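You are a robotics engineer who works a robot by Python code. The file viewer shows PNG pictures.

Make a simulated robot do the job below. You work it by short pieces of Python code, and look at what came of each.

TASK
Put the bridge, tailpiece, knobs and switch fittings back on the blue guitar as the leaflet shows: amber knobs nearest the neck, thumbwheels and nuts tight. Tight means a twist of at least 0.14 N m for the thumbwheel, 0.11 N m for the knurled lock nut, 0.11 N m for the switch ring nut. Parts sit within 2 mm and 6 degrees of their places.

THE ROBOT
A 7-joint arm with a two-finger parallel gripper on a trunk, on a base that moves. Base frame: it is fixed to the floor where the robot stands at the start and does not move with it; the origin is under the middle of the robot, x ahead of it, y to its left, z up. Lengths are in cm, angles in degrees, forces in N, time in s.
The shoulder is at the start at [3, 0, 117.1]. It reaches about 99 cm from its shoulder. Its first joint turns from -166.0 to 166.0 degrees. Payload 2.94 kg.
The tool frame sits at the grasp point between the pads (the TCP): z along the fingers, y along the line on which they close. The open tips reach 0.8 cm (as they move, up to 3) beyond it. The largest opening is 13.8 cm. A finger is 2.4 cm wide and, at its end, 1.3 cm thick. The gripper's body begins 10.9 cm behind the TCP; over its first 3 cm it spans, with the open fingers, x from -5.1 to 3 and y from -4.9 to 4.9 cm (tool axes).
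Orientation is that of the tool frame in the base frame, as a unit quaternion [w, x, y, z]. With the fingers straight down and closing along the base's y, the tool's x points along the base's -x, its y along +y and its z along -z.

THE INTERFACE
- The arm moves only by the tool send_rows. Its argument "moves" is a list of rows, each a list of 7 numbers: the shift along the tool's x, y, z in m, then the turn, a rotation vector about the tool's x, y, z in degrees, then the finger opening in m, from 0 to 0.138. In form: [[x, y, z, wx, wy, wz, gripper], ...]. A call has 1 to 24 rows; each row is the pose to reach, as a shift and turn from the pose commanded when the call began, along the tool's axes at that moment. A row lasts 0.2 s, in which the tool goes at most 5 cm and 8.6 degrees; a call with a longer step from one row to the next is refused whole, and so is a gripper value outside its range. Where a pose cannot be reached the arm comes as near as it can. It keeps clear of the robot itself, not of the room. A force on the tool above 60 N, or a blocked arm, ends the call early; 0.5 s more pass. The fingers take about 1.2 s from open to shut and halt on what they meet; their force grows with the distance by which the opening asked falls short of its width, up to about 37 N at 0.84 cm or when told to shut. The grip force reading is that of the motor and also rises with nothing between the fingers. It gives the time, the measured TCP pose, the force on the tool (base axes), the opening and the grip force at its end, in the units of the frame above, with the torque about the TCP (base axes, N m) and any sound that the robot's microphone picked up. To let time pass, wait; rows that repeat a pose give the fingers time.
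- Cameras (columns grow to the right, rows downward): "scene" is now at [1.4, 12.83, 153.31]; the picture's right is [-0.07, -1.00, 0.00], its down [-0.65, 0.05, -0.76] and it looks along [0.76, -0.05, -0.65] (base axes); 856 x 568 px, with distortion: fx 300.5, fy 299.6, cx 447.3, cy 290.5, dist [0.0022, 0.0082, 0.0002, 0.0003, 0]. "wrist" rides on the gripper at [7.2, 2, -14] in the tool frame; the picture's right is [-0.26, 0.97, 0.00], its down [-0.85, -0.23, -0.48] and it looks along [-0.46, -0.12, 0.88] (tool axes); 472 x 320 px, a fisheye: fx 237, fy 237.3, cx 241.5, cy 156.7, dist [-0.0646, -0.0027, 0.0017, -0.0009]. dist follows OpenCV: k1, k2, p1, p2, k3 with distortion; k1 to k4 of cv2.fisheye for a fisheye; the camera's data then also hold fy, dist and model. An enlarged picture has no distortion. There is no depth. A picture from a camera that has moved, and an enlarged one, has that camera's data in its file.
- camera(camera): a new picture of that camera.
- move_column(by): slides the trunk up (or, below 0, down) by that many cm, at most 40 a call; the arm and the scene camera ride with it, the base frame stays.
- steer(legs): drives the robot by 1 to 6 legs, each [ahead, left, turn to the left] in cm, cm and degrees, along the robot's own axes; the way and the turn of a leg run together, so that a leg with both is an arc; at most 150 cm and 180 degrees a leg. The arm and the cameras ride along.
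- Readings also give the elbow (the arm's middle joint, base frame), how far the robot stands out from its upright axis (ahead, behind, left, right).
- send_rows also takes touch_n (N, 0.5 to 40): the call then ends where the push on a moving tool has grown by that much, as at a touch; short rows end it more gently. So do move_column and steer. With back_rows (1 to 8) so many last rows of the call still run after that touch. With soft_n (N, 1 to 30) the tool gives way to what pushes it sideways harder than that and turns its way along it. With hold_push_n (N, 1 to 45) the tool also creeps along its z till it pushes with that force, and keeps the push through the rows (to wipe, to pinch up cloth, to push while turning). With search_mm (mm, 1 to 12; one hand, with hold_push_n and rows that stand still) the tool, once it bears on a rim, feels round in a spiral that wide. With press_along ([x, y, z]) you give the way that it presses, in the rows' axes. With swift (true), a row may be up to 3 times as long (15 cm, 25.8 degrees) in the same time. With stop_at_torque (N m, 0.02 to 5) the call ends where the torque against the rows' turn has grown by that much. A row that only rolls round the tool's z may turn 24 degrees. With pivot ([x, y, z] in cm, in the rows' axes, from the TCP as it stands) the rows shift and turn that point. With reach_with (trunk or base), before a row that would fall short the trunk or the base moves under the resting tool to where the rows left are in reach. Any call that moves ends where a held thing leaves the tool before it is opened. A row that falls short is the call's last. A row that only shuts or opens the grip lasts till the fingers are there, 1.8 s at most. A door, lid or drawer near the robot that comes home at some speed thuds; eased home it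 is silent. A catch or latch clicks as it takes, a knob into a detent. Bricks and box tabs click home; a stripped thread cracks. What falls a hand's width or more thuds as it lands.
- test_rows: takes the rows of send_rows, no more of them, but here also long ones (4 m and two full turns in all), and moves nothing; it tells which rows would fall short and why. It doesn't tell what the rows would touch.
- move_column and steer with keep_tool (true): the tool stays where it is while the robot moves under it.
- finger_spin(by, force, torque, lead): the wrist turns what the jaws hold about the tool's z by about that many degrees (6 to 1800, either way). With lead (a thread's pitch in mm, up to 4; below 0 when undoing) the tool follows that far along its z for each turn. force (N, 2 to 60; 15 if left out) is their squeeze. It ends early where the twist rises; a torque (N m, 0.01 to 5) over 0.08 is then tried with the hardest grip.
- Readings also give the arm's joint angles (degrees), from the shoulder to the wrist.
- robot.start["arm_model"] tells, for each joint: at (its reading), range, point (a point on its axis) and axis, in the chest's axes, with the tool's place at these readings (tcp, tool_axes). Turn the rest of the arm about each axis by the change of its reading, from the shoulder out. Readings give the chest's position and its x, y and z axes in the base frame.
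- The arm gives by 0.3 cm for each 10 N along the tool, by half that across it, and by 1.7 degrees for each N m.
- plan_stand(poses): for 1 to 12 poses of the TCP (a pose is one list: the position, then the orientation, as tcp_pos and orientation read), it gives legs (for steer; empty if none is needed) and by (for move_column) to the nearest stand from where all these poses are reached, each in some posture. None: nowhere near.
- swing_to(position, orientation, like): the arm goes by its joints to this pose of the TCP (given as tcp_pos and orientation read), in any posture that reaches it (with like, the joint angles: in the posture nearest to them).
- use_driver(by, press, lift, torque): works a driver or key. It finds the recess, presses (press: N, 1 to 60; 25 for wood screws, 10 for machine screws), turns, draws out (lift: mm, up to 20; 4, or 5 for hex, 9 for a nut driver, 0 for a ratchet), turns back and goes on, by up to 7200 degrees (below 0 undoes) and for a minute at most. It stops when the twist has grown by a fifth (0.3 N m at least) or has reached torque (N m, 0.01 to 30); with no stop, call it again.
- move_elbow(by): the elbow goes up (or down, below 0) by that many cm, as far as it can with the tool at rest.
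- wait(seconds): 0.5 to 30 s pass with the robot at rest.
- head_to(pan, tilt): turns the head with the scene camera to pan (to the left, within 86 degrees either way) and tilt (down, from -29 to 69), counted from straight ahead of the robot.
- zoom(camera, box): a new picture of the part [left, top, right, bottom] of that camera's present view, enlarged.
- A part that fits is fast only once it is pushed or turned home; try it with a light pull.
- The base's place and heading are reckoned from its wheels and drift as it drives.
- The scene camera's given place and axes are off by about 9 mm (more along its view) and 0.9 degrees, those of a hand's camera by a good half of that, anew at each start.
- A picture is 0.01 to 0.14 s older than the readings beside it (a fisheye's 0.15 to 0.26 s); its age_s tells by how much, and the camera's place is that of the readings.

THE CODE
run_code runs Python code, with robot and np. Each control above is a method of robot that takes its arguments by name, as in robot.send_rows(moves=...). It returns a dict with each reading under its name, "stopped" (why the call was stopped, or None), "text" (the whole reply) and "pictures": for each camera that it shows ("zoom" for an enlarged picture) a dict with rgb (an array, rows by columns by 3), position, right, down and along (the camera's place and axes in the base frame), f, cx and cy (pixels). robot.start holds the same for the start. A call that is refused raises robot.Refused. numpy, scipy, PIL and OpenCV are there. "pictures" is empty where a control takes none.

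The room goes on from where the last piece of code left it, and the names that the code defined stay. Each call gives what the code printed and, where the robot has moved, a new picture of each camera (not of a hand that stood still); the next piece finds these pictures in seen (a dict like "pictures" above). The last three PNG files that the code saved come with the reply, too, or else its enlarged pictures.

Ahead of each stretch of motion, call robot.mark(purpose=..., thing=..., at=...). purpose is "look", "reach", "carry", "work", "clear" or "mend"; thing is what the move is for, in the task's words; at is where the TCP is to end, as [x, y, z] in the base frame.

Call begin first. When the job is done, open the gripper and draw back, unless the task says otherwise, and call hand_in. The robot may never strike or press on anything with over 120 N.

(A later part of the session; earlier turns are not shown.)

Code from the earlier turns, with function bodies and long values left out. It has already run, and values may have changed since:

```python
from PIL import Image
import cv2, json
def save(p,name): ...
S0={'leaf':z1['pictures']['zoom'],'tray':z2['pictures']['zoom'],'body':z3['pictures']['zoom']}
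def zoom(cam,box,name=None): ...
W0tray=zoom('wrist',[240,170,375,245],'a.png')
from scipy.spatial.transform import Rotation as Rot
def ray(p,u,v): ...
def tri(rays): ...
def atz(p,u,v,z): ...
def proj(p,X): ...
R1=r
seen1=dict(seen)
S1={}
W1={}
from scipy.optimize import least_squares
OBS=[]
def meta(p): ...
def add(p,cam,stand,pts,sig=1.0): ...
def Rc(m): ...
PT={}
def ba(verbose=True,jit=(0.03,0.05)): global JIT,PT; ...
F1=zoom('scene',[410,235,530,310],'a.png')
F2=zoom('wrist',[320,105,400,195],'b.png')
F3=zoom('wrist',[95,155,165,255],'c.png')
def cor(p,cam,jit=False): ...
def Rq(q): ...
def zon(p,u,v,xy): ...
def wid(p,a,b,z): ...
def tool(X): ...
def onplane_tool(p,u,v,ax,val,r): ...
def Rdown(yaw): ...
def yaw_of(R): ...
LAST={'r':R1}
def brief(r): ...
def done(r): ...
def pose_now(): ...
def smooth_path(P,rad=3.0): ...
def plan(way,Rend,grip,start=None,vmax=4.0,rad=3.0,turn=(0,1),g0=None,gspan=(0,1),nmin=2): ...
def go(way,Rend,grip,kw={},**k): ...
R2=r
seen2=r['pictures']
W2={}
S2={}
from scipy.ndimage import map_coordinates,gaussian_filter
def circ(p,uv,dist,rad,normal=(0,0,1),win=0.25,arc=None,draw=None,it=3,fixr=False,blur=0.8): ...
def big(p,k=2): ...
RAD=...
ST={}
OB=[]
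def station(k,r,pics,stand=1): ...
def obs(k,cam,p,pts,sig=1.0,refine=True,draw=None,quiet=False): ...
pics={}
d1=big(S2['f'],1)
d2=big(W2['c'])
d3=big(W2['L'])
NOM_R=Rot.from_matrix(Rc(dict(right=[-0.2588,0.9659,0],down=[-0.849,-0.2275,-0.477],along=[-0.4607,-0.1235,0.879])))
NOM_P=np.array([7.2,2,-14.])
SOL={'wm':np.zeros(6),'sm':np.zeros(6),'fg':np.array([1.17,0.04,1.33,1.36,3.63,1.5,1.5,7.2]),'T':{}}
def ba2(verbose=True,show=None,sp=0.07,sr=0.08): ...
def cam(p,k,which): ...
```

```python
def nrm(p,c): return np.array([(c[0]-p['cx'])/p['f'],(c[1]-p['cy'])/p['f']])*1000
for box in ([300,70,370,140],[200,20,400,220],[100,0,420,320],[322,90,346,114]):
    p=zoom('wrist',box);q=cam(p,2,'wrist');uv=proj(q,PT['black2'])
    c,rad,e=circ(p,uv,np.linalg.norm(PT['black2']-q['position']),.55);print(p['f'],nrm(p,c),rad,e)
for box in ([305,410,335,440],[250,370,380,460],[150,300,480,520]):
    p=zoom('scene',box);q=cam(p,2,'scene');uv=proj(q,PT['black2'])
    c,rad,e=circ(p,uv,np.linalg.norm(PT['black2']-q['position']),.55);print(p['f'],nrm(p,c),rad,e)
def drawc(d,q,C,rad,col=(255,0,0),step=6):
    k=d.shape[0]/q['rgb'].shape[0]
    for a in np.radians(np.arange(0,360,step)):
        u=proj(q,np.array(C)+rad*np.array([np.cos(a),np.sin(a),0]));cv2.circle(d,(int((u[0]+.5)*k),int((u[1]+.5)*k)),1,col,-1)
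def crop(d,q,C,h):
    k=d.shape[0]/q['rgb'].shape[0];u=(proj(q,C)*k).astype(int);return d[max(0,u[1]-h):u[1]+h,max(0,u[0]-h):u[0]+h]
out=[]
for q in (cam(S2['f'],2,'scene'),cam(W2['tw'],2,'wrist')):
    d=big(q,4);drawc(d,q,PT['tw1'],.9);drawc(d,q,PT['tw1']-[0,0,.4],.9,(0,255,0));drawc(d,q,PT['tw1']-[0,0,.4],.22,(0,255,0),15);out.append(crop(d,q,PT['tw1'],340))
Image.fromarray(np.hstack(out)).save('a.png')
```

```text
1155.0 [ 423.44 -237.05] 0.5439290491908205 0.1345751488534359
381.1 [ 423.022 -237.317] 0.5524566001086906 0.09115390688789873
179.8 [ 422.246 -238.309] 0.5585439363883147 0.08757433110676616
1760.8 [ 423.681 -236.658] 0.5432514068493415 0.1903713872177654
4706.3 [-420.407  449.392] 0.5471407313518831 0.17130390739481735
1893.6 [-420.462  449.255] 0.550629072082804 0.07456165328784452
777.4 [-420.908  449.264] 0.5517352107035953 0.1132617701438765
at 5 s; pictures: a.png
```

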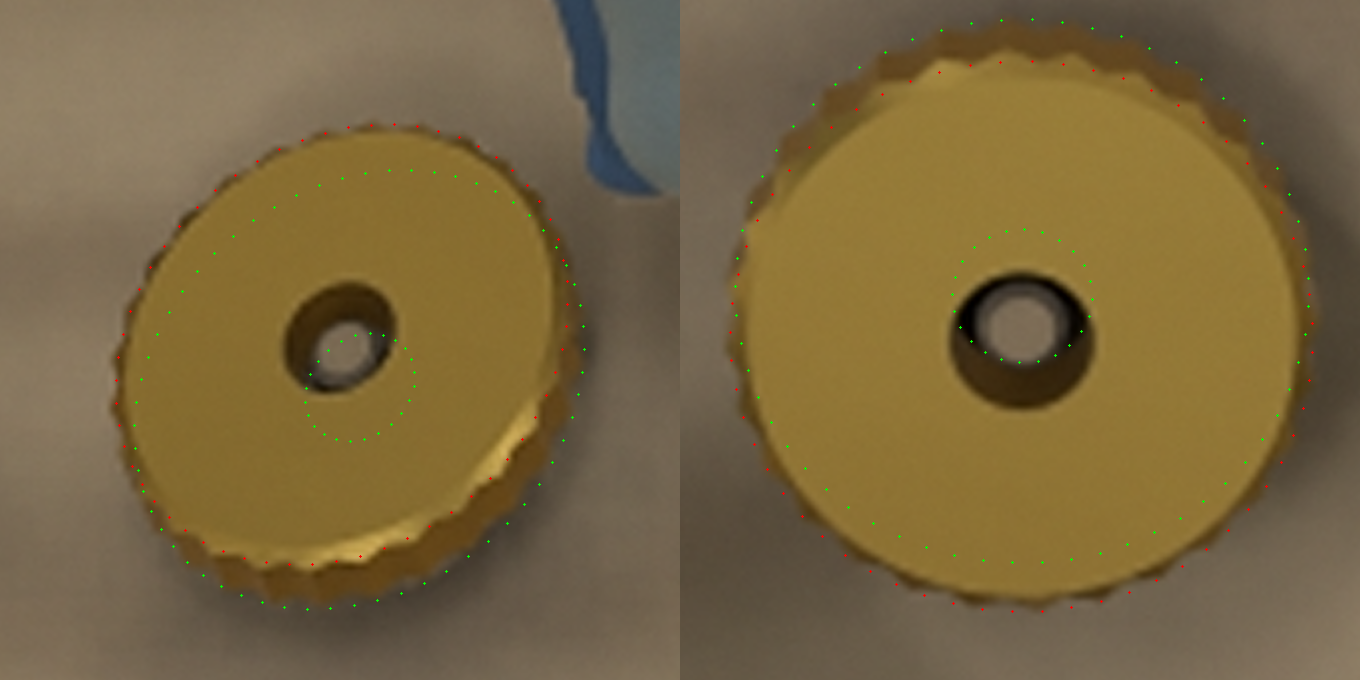

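```python
T=SOL['T'][2];q=T['R'].inv().apply(PT['tw1']-T['p']);print(q)
def rel(shift,grip,n=None,rv=(0,0,0),lat_first=True,extra=[],**kw):
    shift=np.array(shift,float);L=np.linalg.norm(shift)
    n=n or max(2,int(np.ceil(np.sqrt(L*5))))
    t=np.arange(1,n+1)/n;f=3*t**2-2*t**3;fl=np.clip(f*1.8,0,1) if lat_first else f
    rows=[[shift[0]*b/100,shift[1]*b/100,shift[2]*a/100,*(np.array(rv)*b),grip/100] for a,b in zip(f,fl)]
    for g in extra: rows.append(rows[-1][:6]+[g/100])
    return done(robot.send_rows(moves=[[float(x) for x in w] for w in rows],**kw))
robot.mark(purpose='reach',thing='thumbwheel',at=(PT['tw1']+[0,0,2.5]).round(1).tolist())
r=rel(q-[0,0,2.58],3.0,extra=[1.25])
R3=r
W3={};S3={}
W3['c']=zoom('wrist',[195,105,295,195],'a.png')
W3['w']=zoom('wrist',[150,70,350,230],'b.png')
S3['f']=zoom('scene',[330,398,396,442],'c.png')
```

```text
[0.133 0.166 6.447]
t 7.2 tcp [69.99, 14.52, 92.52] yaw -11.7 z-axis [ 0.     0.002 -1.   ] F [-0.1, -0.3, -0.1] Tq [0.01, -0.01, -0.01] w 1.7 gf 15.2 | stopped: None
  joints [-44.0, 25.6, 2.5, 123.7, -2.1, 30.6, 47.1] chest [34.1, -6.66, 117.12]
  > joints allow a turn about the tool's z of: [180.0, -270.0]
at 7 s; pictures: scene, wrist, a.png, b.png, c.png
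```

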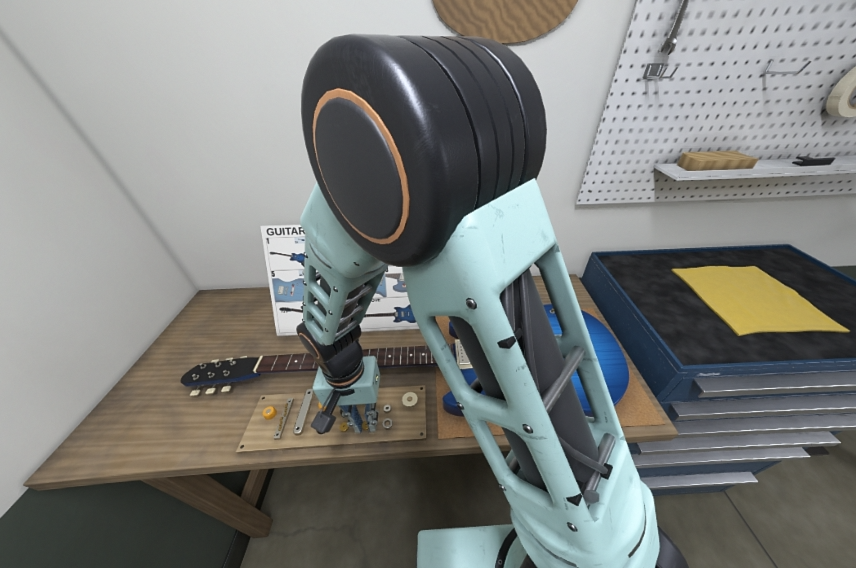

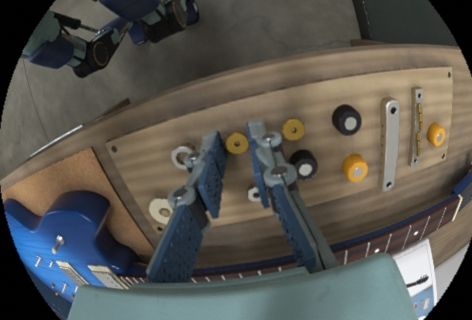

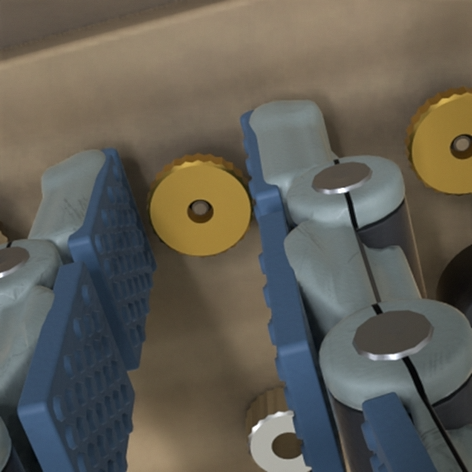

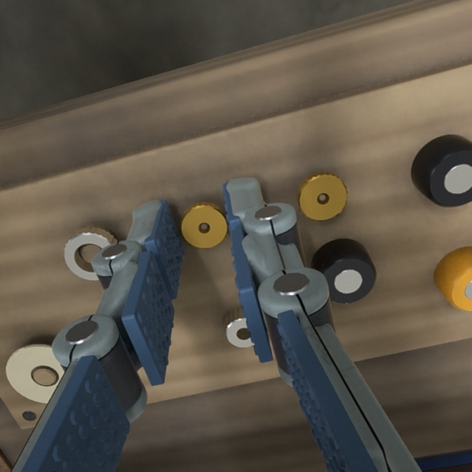

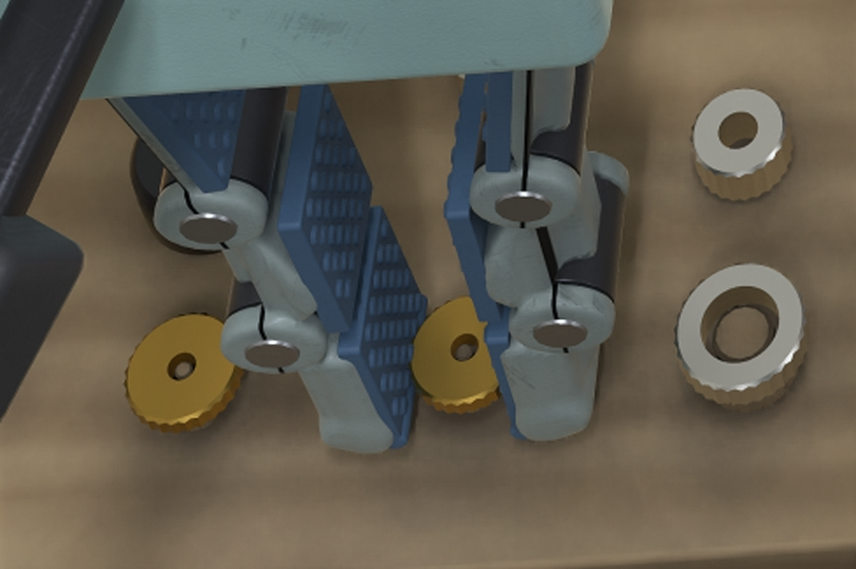

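```python
W3['c']=zoom('wrist',[195,105,295,195],'a.png')
W3['w']=zoom('wrist',[150,70,350,230],'b.png')
S3['f']=zoom('scene',[330,398,396,442],'c.png')
c=robot.camera(camera='wrist');print(c['text'],list(c.keys()));print(meta(W3['c']),meta(seen['wrist']))
```

```text
taken ['stopped', 'text', 'taken', 'pictures']
{'position': array([ 63.21,  18.1 , 106.52]), 'right': array([0.454, 0.891, 0.001]), 'down': array([ 0.783, -0.4  ,  0.476]), 'along': array([ 0.425, -0.215, -0.879]), 'f': 1076.6, 'cx': 218.5, 'cy': 268.2, 'age_s': 0.201} {'position': array([ 63.21,  18.1 , 106.52]), 'right': array([0.454, 0.891, 0.001]), 'down': array([ 0.783, -0.4  ,  0.476]), 'along': array([ 0.425, -0.215, -0.879]), 'f': 237.0, 'cx': 241.5, 'cy': 156.7, 'fy': 237.3, 'dist': array([-0.065, -0.003,  0.002, -0.001]), 'model': 'fisheye', 'age_s': 0.201}
at 7 s; pictures: a.png, b.png, c.png
```

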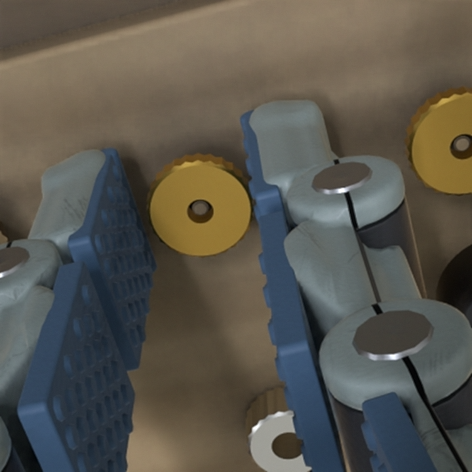

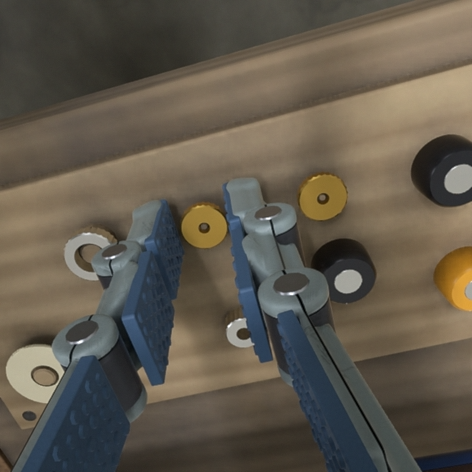

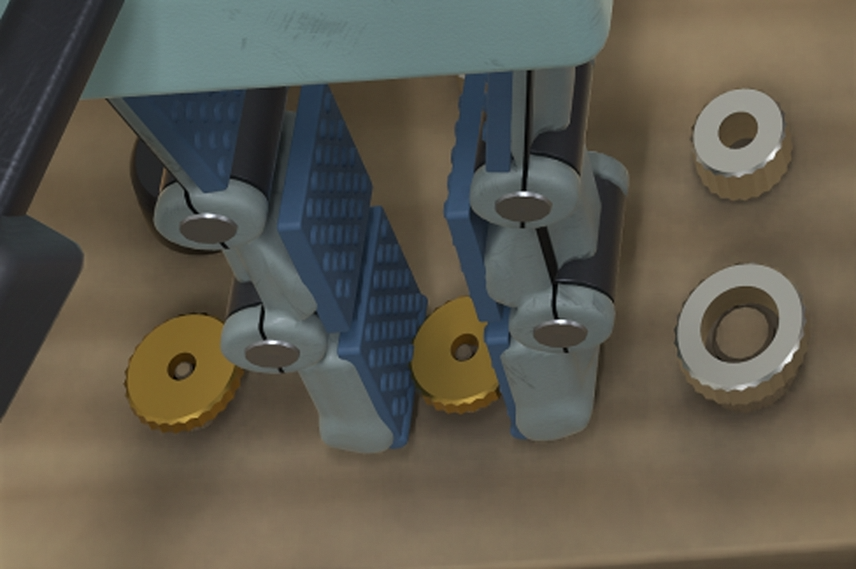

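```python
def go(way,Rend,grip,kw={},hold=1,**k):
    rows=plan(way,Rend,grip,**k).tolist();rows+=[rows[-1]]*hold
    assert len(rows)<=24,len(rows)
    return done(robot.send_rows(moves=rows,**kw))
p0,_=pose_now();tg=PT['bn_top']+[0,0,5.6]
robot.mark(purpose='carry',thing='thumbwheel',at=(PT['bn_top']+[0,0,2.5]).round(1).tolist())
r=go([[p0[0],p0[1],102],[tg[0],tg[1],102],tg],Rdown(-12),1.25,rad=5)
R4=r;W4={};S4={}
W4['c']=zoom('wrist',[205,100,275,170],'a.png')
W4['w']=zoom('wrist',[150,50,350,230],'b.png')
S4['f']=zoom('scene',[495,325,575,378],'c.png')
```

```text
t 9.2 tcp [71.27, 0.97, 102.01] yaw -12.2 z-axis [ 0.002  0.004 -1.   ] F [-0.4, -1.0, -0.3] Tq [0.04, -0.02, -0.01] w 1.14 gf 0.0 | stopped: stopped in row 9: the held thing left the tool; the commanded pose is now the measured one
  joints [-29.0, 8.2, -3.0, 128.2, 0.8, 43.4, 24.9] chest [34.1, -6.7, 117.12]
  > joints allow a turn about the tool's z of: [150.0, -200.0]
  > stopped in row 9: the held thing left the tool; the commanded pose is now the measured one
at 9 s; pictures: scene, wrist, a.png, b.png, c.png
```

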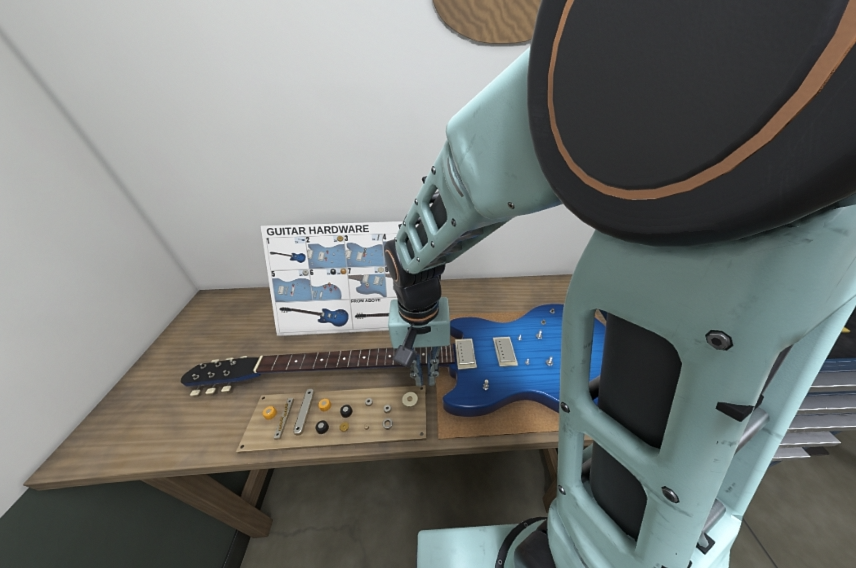

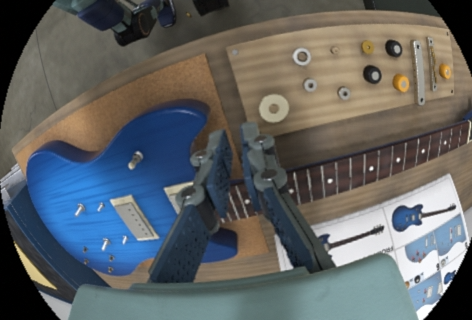

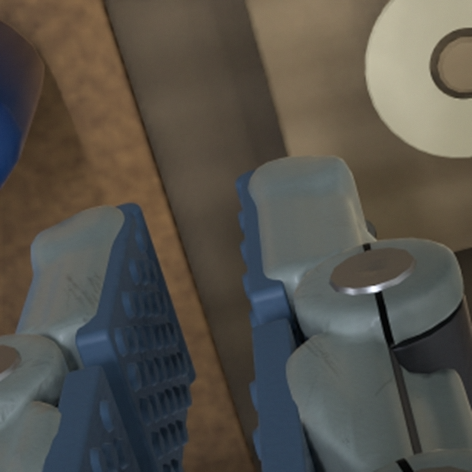

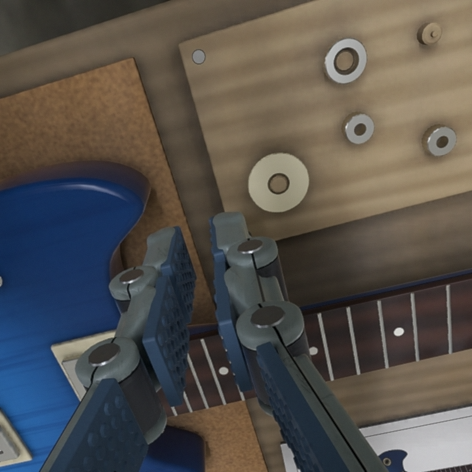

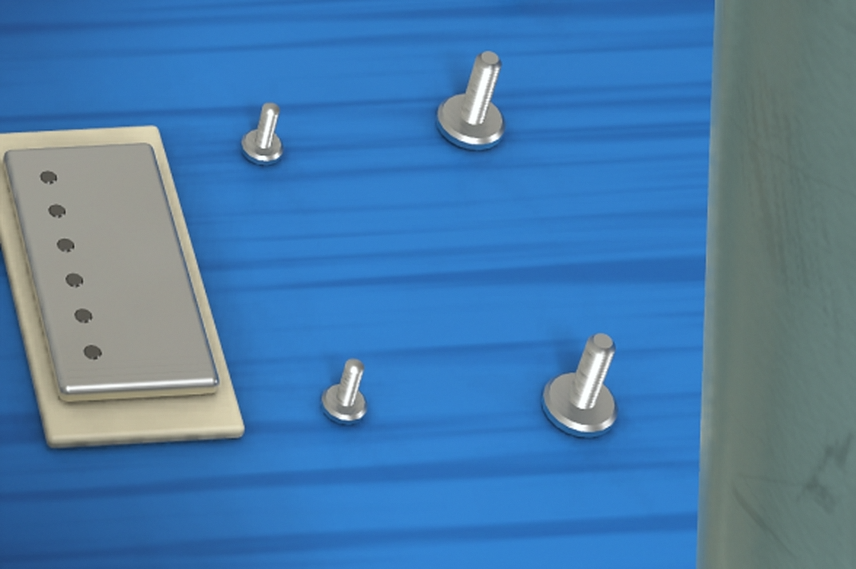

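```python
print(r['text'])
S4['a']=zoom('scene',[330,350,490,460],'a.png')
S4['b']=zoom('scene',[170,340,370,480],'b.png')
S4['c']=zoom('scene',[220,440,580,568],'c.png')
```

```text
time_s: 9.2
tcp_pos: [71.27, 0.97, 102.01]
orientation: [0.001, 0.106, 0.994, 0.002]
wrist_force: [-0.4, -1.0, -0.3]
ft_torque: [0.04, -0.02, -0.01]
grip_width: 1.14
grip_force: 0.0
joint angles: [-29.0, 8.2, -3.0, 128.2, 0.8, 43.4, 24.9]
elbow: [45.41, -5.04, 152.25]
joints allow a turn about the tool's z of: [150.0, -200.0]
trunk travel left (down, up): [-39.1, 6.2]
robot x, y, heading: [33.94, -6.46, -12.8]
stands out: [39.8, 28.3, 28.3, 28.3]
chest position: [34.1, -6.7, 117.12]
chest axes: [[0.9755, -0.2198, -0.0001], [0.2198, 0.9755, 0.0005], [0.0, -0.0005, 1.0]]
head pan, tilt: [-4.1, 40.7]
stopped in row 9: the held thing left the tool; the commanded pose is now the measured one
at 9 s; pictures: a.png, b.png, c.png
```

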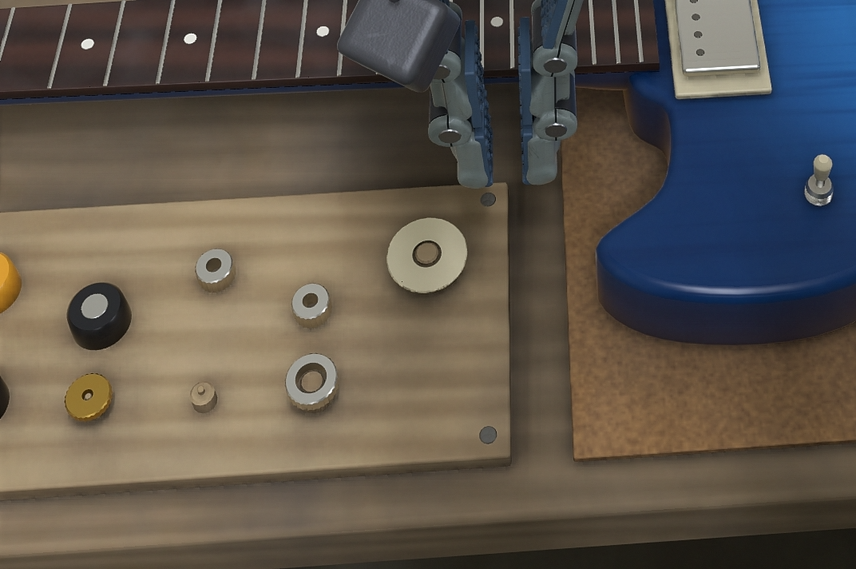

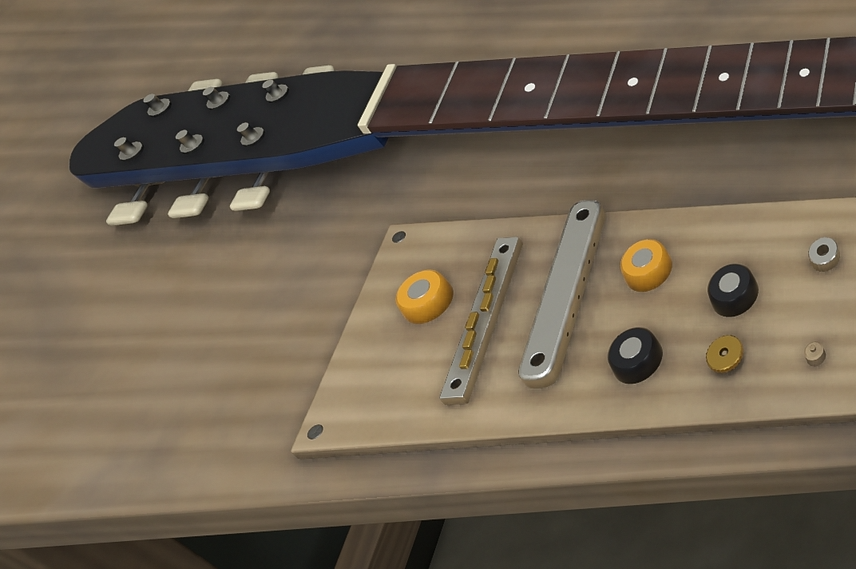

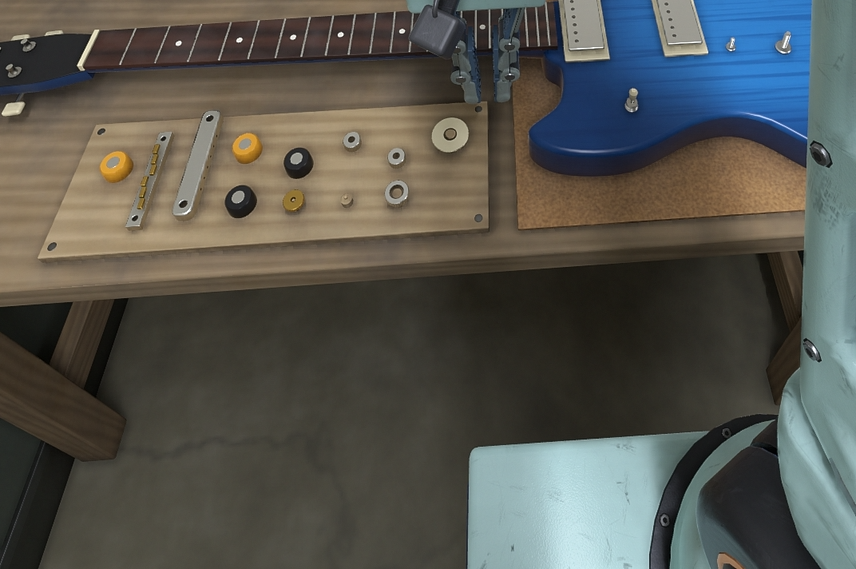

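```python
p=zoom('scene',[250,270,480,400],'a.png')
a=zoom('wrist',[250,80,472,260])['rgb'];b=zoom('wrist',[60,0,260,140])['rgb'];c=zoom('wrist',[160,150,320,290])['rgb'];d=zoom('wrist',[220,0,400,130])['rgb']
Image.fromarray(np.vstack([np.hstack([b,d]),np.hstack([c,a])])).save('b.png')
c=robot.camera(camera='wrist')['pictures']['wrist'];Image.fromarray(big(c,3)).save('c.png')
```

```text
at 9 s; pictures: a.png, b.png, c.png
```

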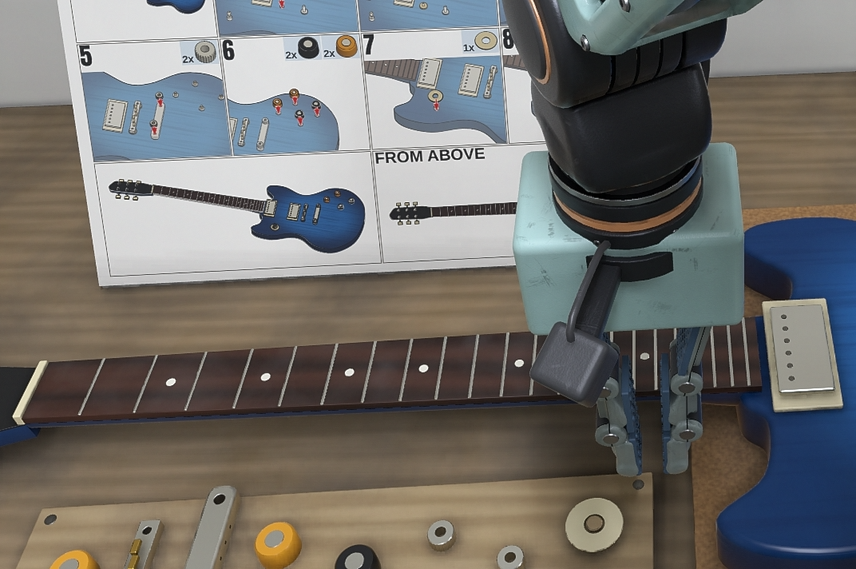

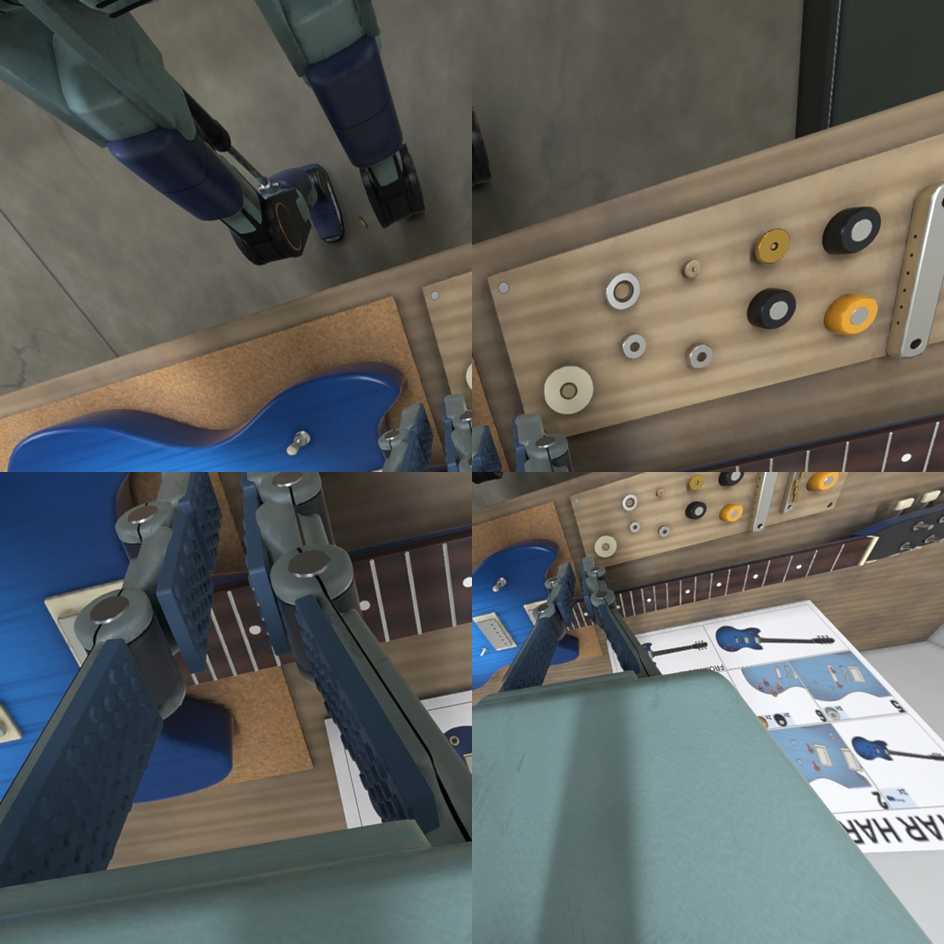

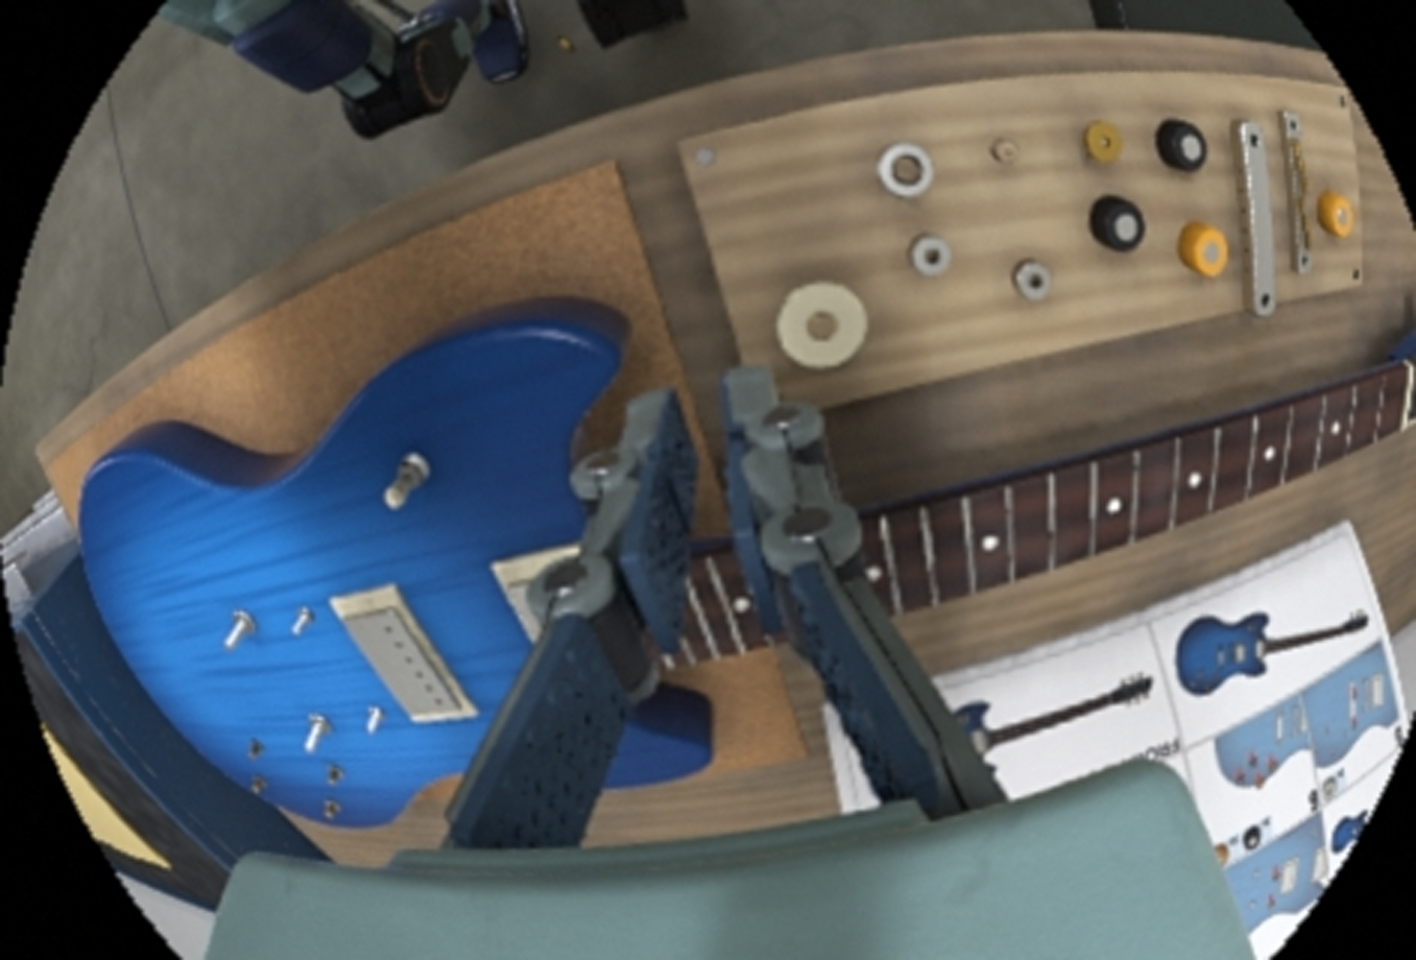

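```python
p=zoom('wrist',[165,0,215,35],'a.png');print(meta(p));PF=p
robot.mark(purpose='mend',thing='thumbwheel',at=R4['tcp_pos'])
r=done(robot.wait(seconds=2))
R5=r
W5={}
W5['fl']=zoom('wrist',[110,0,250,70],'b.png')
S5={}
S5['fl']=zoom('scene',[220,440,580,568],'c.png')
```

```text
{'position': array([ 64.7 ,   4.58, 116.02]), 'right': array([0.46 , 0.888, 0.   ]), 'down': array([ 0.78 , -0.404,  0.478]), 'along': array([ 0.425, -0.22 , -0.878]), 'f': 1600.7, 'cx': 674.0, 'cy': 1388.6, 'age_s': 0.201}
t 11.4 tcp [71.34, 0.88, 101.98] yaw -12.2 z-axis [ 0.002  0.002 -1.   ] F [0.3, -0.1, 0.2] Tq [-0.01, -0.01, -0.03] w 1.14 gf 0.0 | stopped: None
  joints [-29.1, 8.2, -3.0, 128.2, 0.6, 43.4, 25.2] chest [34.1, -6.66, 117.12]
  > mean force: [-0.09, 0.1, 0.05]
at 11 s; pictures: scene, wrist, a.png, b.png, c.png
```

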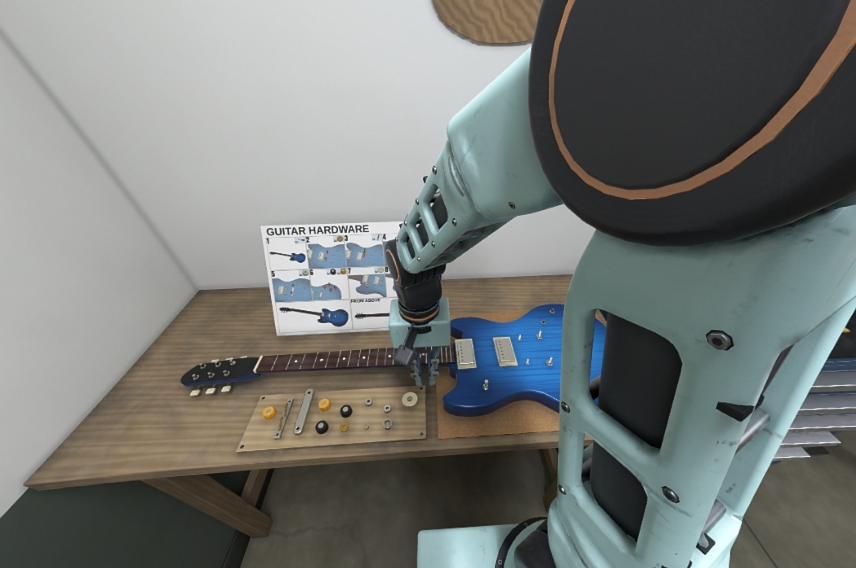

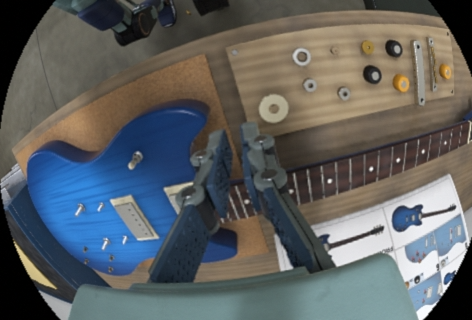

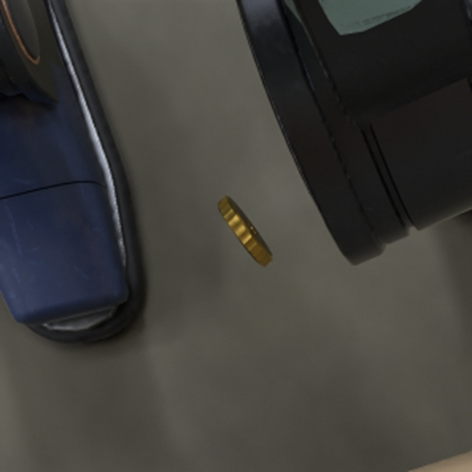

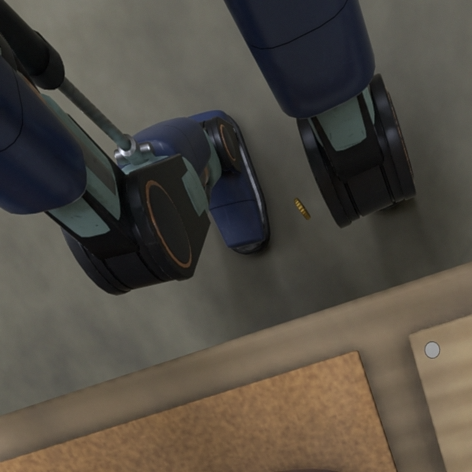

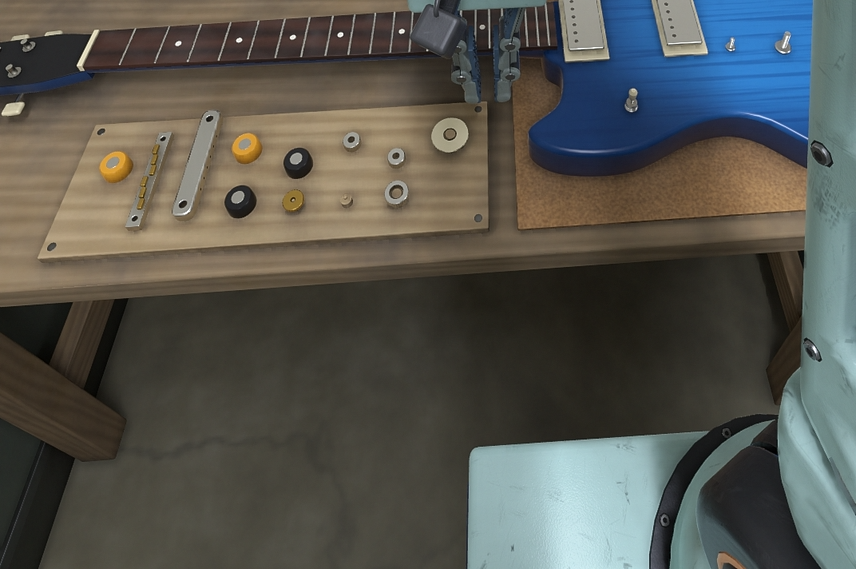

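```python
Image.fromarray(big(seen['wrist'],3)).save('a.png')
p=zoom('wrist',[110,0,250,70],'b.png');print(meta(p))
p=zoom('wrist',[165,0,215,35],'c.png');print(meta(p))
```

```text
{'position': array([ 64.61,   4.6 , 116.07]), 'right': array([0.46 , 0.888, 0.002]), 'down': array([ 0.78 , -0.405,  0.478]), 'along': array([ 0.425, -0.218, -0.878]), 'f': 538.3, 'cx': 448.1, 'cy': 606.5, 'age_s': 0.203}
{'position': array([ 64.61,   4.6 , 116.07]), 'right': array([0.46 , 0.888, 0.002]), 'down': array([ 0.78 , -0.405,  0.478]), 'along': array([ 0.425, -0.218, -0.878]), 'f': 1600.7, 'cx': 674.0, 'cy': 1388.6, 'age_s': 0.203}
at 11 s; pictures: a.png, b.png, c.png
```

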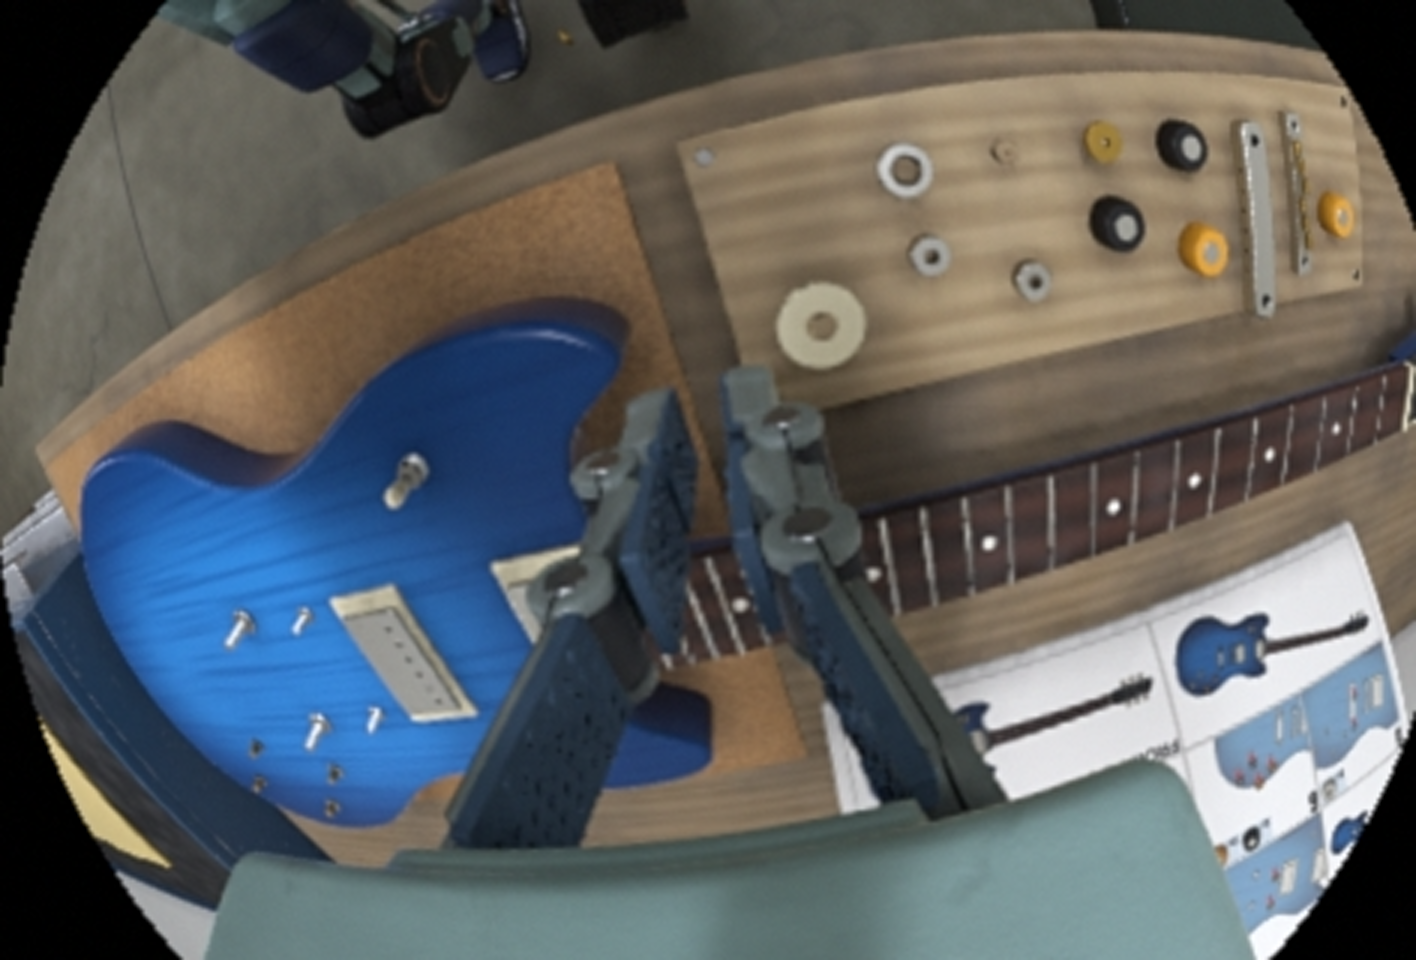

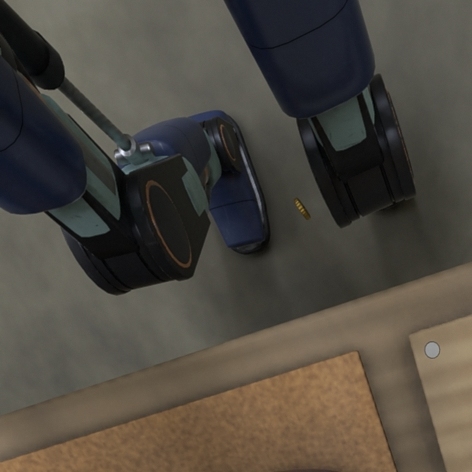

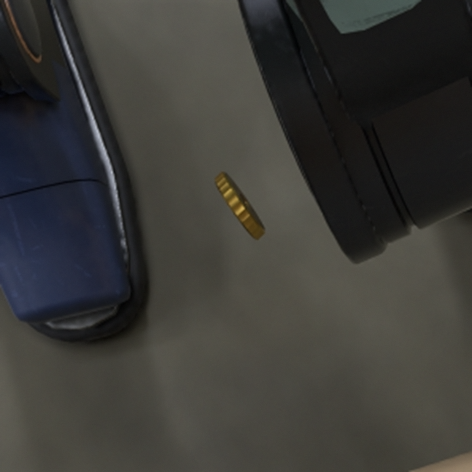

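```python
def camr(p,which):
    q=dict(p);R=Rot.from_matrix(Rc(p))
    if which=='wrist':
        tR=R*NOM_R.inv();q['position']=np.array(p['position'])+tR.apply(SOL['wm'][:3]);M=(R*Rot.from_rotvec(SOL['wm'][3:],degrees=True)).as_matrix()
    else:
        q['position']=np.array(p['position'])+R.apply(SOL['sm'][:3]);M=(R*Rot.from_rotvec(SOL['sm'][3:],degrees=True)).as_matrix()
    q['right'],q['down'],q['along']=M.T;return q
def brass(p):
    a=p['rgb'].astype(float);m=(a[...,0]-a[...,2]>22)&(a[...,2]<0.62*a[...,0])
    n,l,st,c=cv2.connectedComponentsWithStats(m.astype(np.uint8));return l,st,c
def wheel_range(p,uv):
    l,st,c=brass(p);i=1+np.argmin(np.linalg.norm(c[1:]-uv,axis=1)+1000*(st[1:,4]<50));q=camr(p,'wrist')
    vs,us=np.nonzero(l==i);D=np.array([ray(q,u+.4,v+.4)[1] for u,v in zip(us,vs)]);m=D.mean(0);m/=np.linalg.norm(m)
    U,S,Vt=np.linalg.svd(D-m,full_matrices=False);a=(D-m)@Vt[0];b=(D-m)@Vt[1]
    L=np.ptp(a)+0.5/p['f'];dist=1.8/L
    return q['position']+m*dist,dist,np.ptp(b)*dist,Vt[0],Vt[1],m
def chest(X,r=None):
    r=r or LAST['r'];return np.array(r['chest axes'])@(np.array(X)-np.array(r['chest position']))
for pp,uv in ((PF,(245,230)),(p,(240,205))):
    o=wheel_range(pp,uv);print(o,chest(o[0]))
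W5['w']=p
```

```text
(array([53.272, -2.146, 61.788]), np.float64(55.98337065590021), np.float64(0.5257197754146229), array([ 0.963,  0.16 , -0.218]), array([-0.183,  0.979, -0.09 ]), array([-0.199, -0.128, -0.972])) [ 17.71    8.617 -55.332]
(array([51.682, -2.393, 57.425]), np.float64(60.608418009586785), np.float64(0.5355601909523889), array([ 0.967,  0.121, -0.223]), array([-0.144,  0.985, -0.092]), array([-0.209, -0.122, -0.97 ])) [ 16.213   8.027 -59.695]
at 11 s; pictures: none, as the robot has not moved
```

```python
Xw=np.array([51.7,-2.4,57.4])
def rows_to(P,R,grip=3.0):
    p0,R0=pose_now();return [[*map(float,R0.inv().apply(np.array(P)-p0)/100),*map(float,(R0.inv()*R).as_rotvec(degrees=True)),grip/100]]
def Raxes(z,y):
    z=np.array(z,float);z/=np.linalg.norm(z);y=np.array(y,float);y-=z*(y@z);y/=np.linalg.norm(y);return Rot.from_matrix(np.array([np.cross(y,z),y,z]).T)
Rch=Rot.from_euler('z',-12.7,degrees=True)
for z,y in [((-1,0,-1),(0,1,0)),((-1,-1,-1),(-1,1,0)),((0,-1,-1),(1,0,0)),((0,-1,-1),(-1,0,0))]:
    R=Rch*Raxes(z,y);t=robot.test_rows(moves=rows_to(Xw-R.apply([0,0,2.6]),R));print(z,t['text'])
def findc(p,q,X,rad,search=0.3,**k):
    """coarse search, then fit, of a level circle near X"""
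    img=gaussian_filter(p['rgb'].astype(float),(1,1,0));R=Rc(q);o=q['position']
    def pj(Y):
        c=(Y-o)@R;return np.stack([p['cx']+p['f']*c[...,0]/c[...,2],p['cy']+p['f']*c[...,1]/c[...,2]],-1)
    g=np.arange(-search,search+1e-6,0.025);O=np.stack(np.meshgrid(g,g,[0]),-1).reshape(-1,3)
    th=np.radians(np.arange(0,360,15));D=np.c_[np.cos(th),np.sin(th),0*th]
    def samp(rr):
        U=pj(X+O[:,None]+rr*D[None]);return np.stack([map_coordinates(img[...,c],[U[...,1],U[...,0]],order=1,mode='nearest') for c in range(3)],-1)
    sc=np.sqrt(np.linalg.norm(samp(rad+.035)-samp(rad-.035),axis=-1)).mean(1);C=X+O[sc.argmax()]
    return circ(q,pj(C),np.linalg.norm(C-o),rad,win=0.07/rad,**k)
RAD.update(tw1=.22,tw2=.22,ring=.62,lock1=.325,lock2=.325,plate=.62,black1=.545,black2=.545,amber1=.545,amber2=.545,tail_n=.33,tail_f=.33,br_n=.235,br_f=.235)
def auto(k,names,which='wrist',base=None,sheet=None,search=0.3):
    full=camr(robot.camera(camera=which)['pictures'][which],which);H,Wd=full['rgb'].shape[:2];tiles=[];got=[]
    for n in names:
        uv=proj(full,PT[n])
        if not(12<uv[0]<Wd-12 and 12<uv[1]<H-12): continue
        p=zoom(which,[uv[0]-12,uv[1]-12,uv[0]+12,uv[1]+12]);q=camr(p,which);d=big(p,1)
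        try: c,rad,e=findc(p,q,PT[n],RAD[n],search=search,draw=d)
        except Exception as ex: continue
        ok=abs(rad-RAD[n])<0.03 and e<0.6
        if ok: OB.append((k,which,(p['f'],p['cx'],p['cy']),n,c[0]+.4,c[1]+.4,0.7*max(1,p['f']/2500)*(1+((c[0]-p['cx'])**2+(c[1]-p['cy'])**2)/p['f']**2)))
        got.append('%s%s(%.3f,%.2f)'%('' if ok else 'NO:',n,rad,e))
        t=cv2.resize(d,(236,236));cv2.putText(t,n,(4,16),0,.5,(255,255,0) if ok else (255,0,0),1);tiles.append(t)
    print(' '.join(got))
    if sheet and tiles:
        while len(tiles)%6: tiles.append(np.zeros_like(tiles[0]))
        Image.fromarray(np.vstack([np.hstack(tiles[i:i+6]) for i in range(0,len(tiles),6)])).save(sheet)
station(5,R5,seen)
auto(5,['tw2','ring','lock1','lock2','plate','black1','black2','amber1','amber2','tail_n','tail_f','br_n','br_f','scrNR','poleB1','poleB6'],sheet='a.png')
W5['g']=zoom('wrist',[72,195,135,280],'b.png')
W5['sw']=zoom('wrist',[122,146,150,174],'c.png')
```

```text
(-1, 0, -1) would fall short: row 1 (row 1: the arm would meet the robot's body; short by 1.3 cm and 1.0 degrees; the last pose is in reach with the trunk moved by -30.0 cm; with reach_with the robot looks for a place from which the rows are in reach)
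(-1, -1, -1) would fall short: row 1 (row 1: the arm would meet the robot's body; short by 3.3 cm and 5.0 degrees; the last pose is in reach with the trunk moved by -30.0 cm; with reach_with the robot looks for a place from which the rows are in reach)
(0, -1, -1) would fall short: row 1 (row 1: the arm would meet the robot's body; short by 7.3 cm and 15.0 degrees; the last pose is in reach with the trunk moved by -30.0 cm; with reach_with the robot looks for a place from which the rows are in reach)
(0, -1, -1) would fall short: row 1 (row 1: the arm would meet the robot's body; short by 5.9 cm and 12.0 degrees; the last pose is in reach with the trunk moved by -30.0 cm; with reach_with the robot looks for a place from which the rows are in reach)
tw2(0.227,0.08) ring(0.639,0.08) lock1(0.337,0.08) lock2(0.337,0.08) plate(0.638,0.09) black1(0.551,0.16) black2(0.551,0.14) amber1(0.552,0.14) amber2(0.558,0.09) tail_n(0.342,0.10) tail_f(0.343,0.13) br_n(0.244,0.11) br_f(0.244,0.18) scrNR(0.323,0.09) poleB1(0.200,0.15) poleB6(0.202,0.14)
at 11 s; pictures: scene, wrist, a.png, b.png, c.png
```

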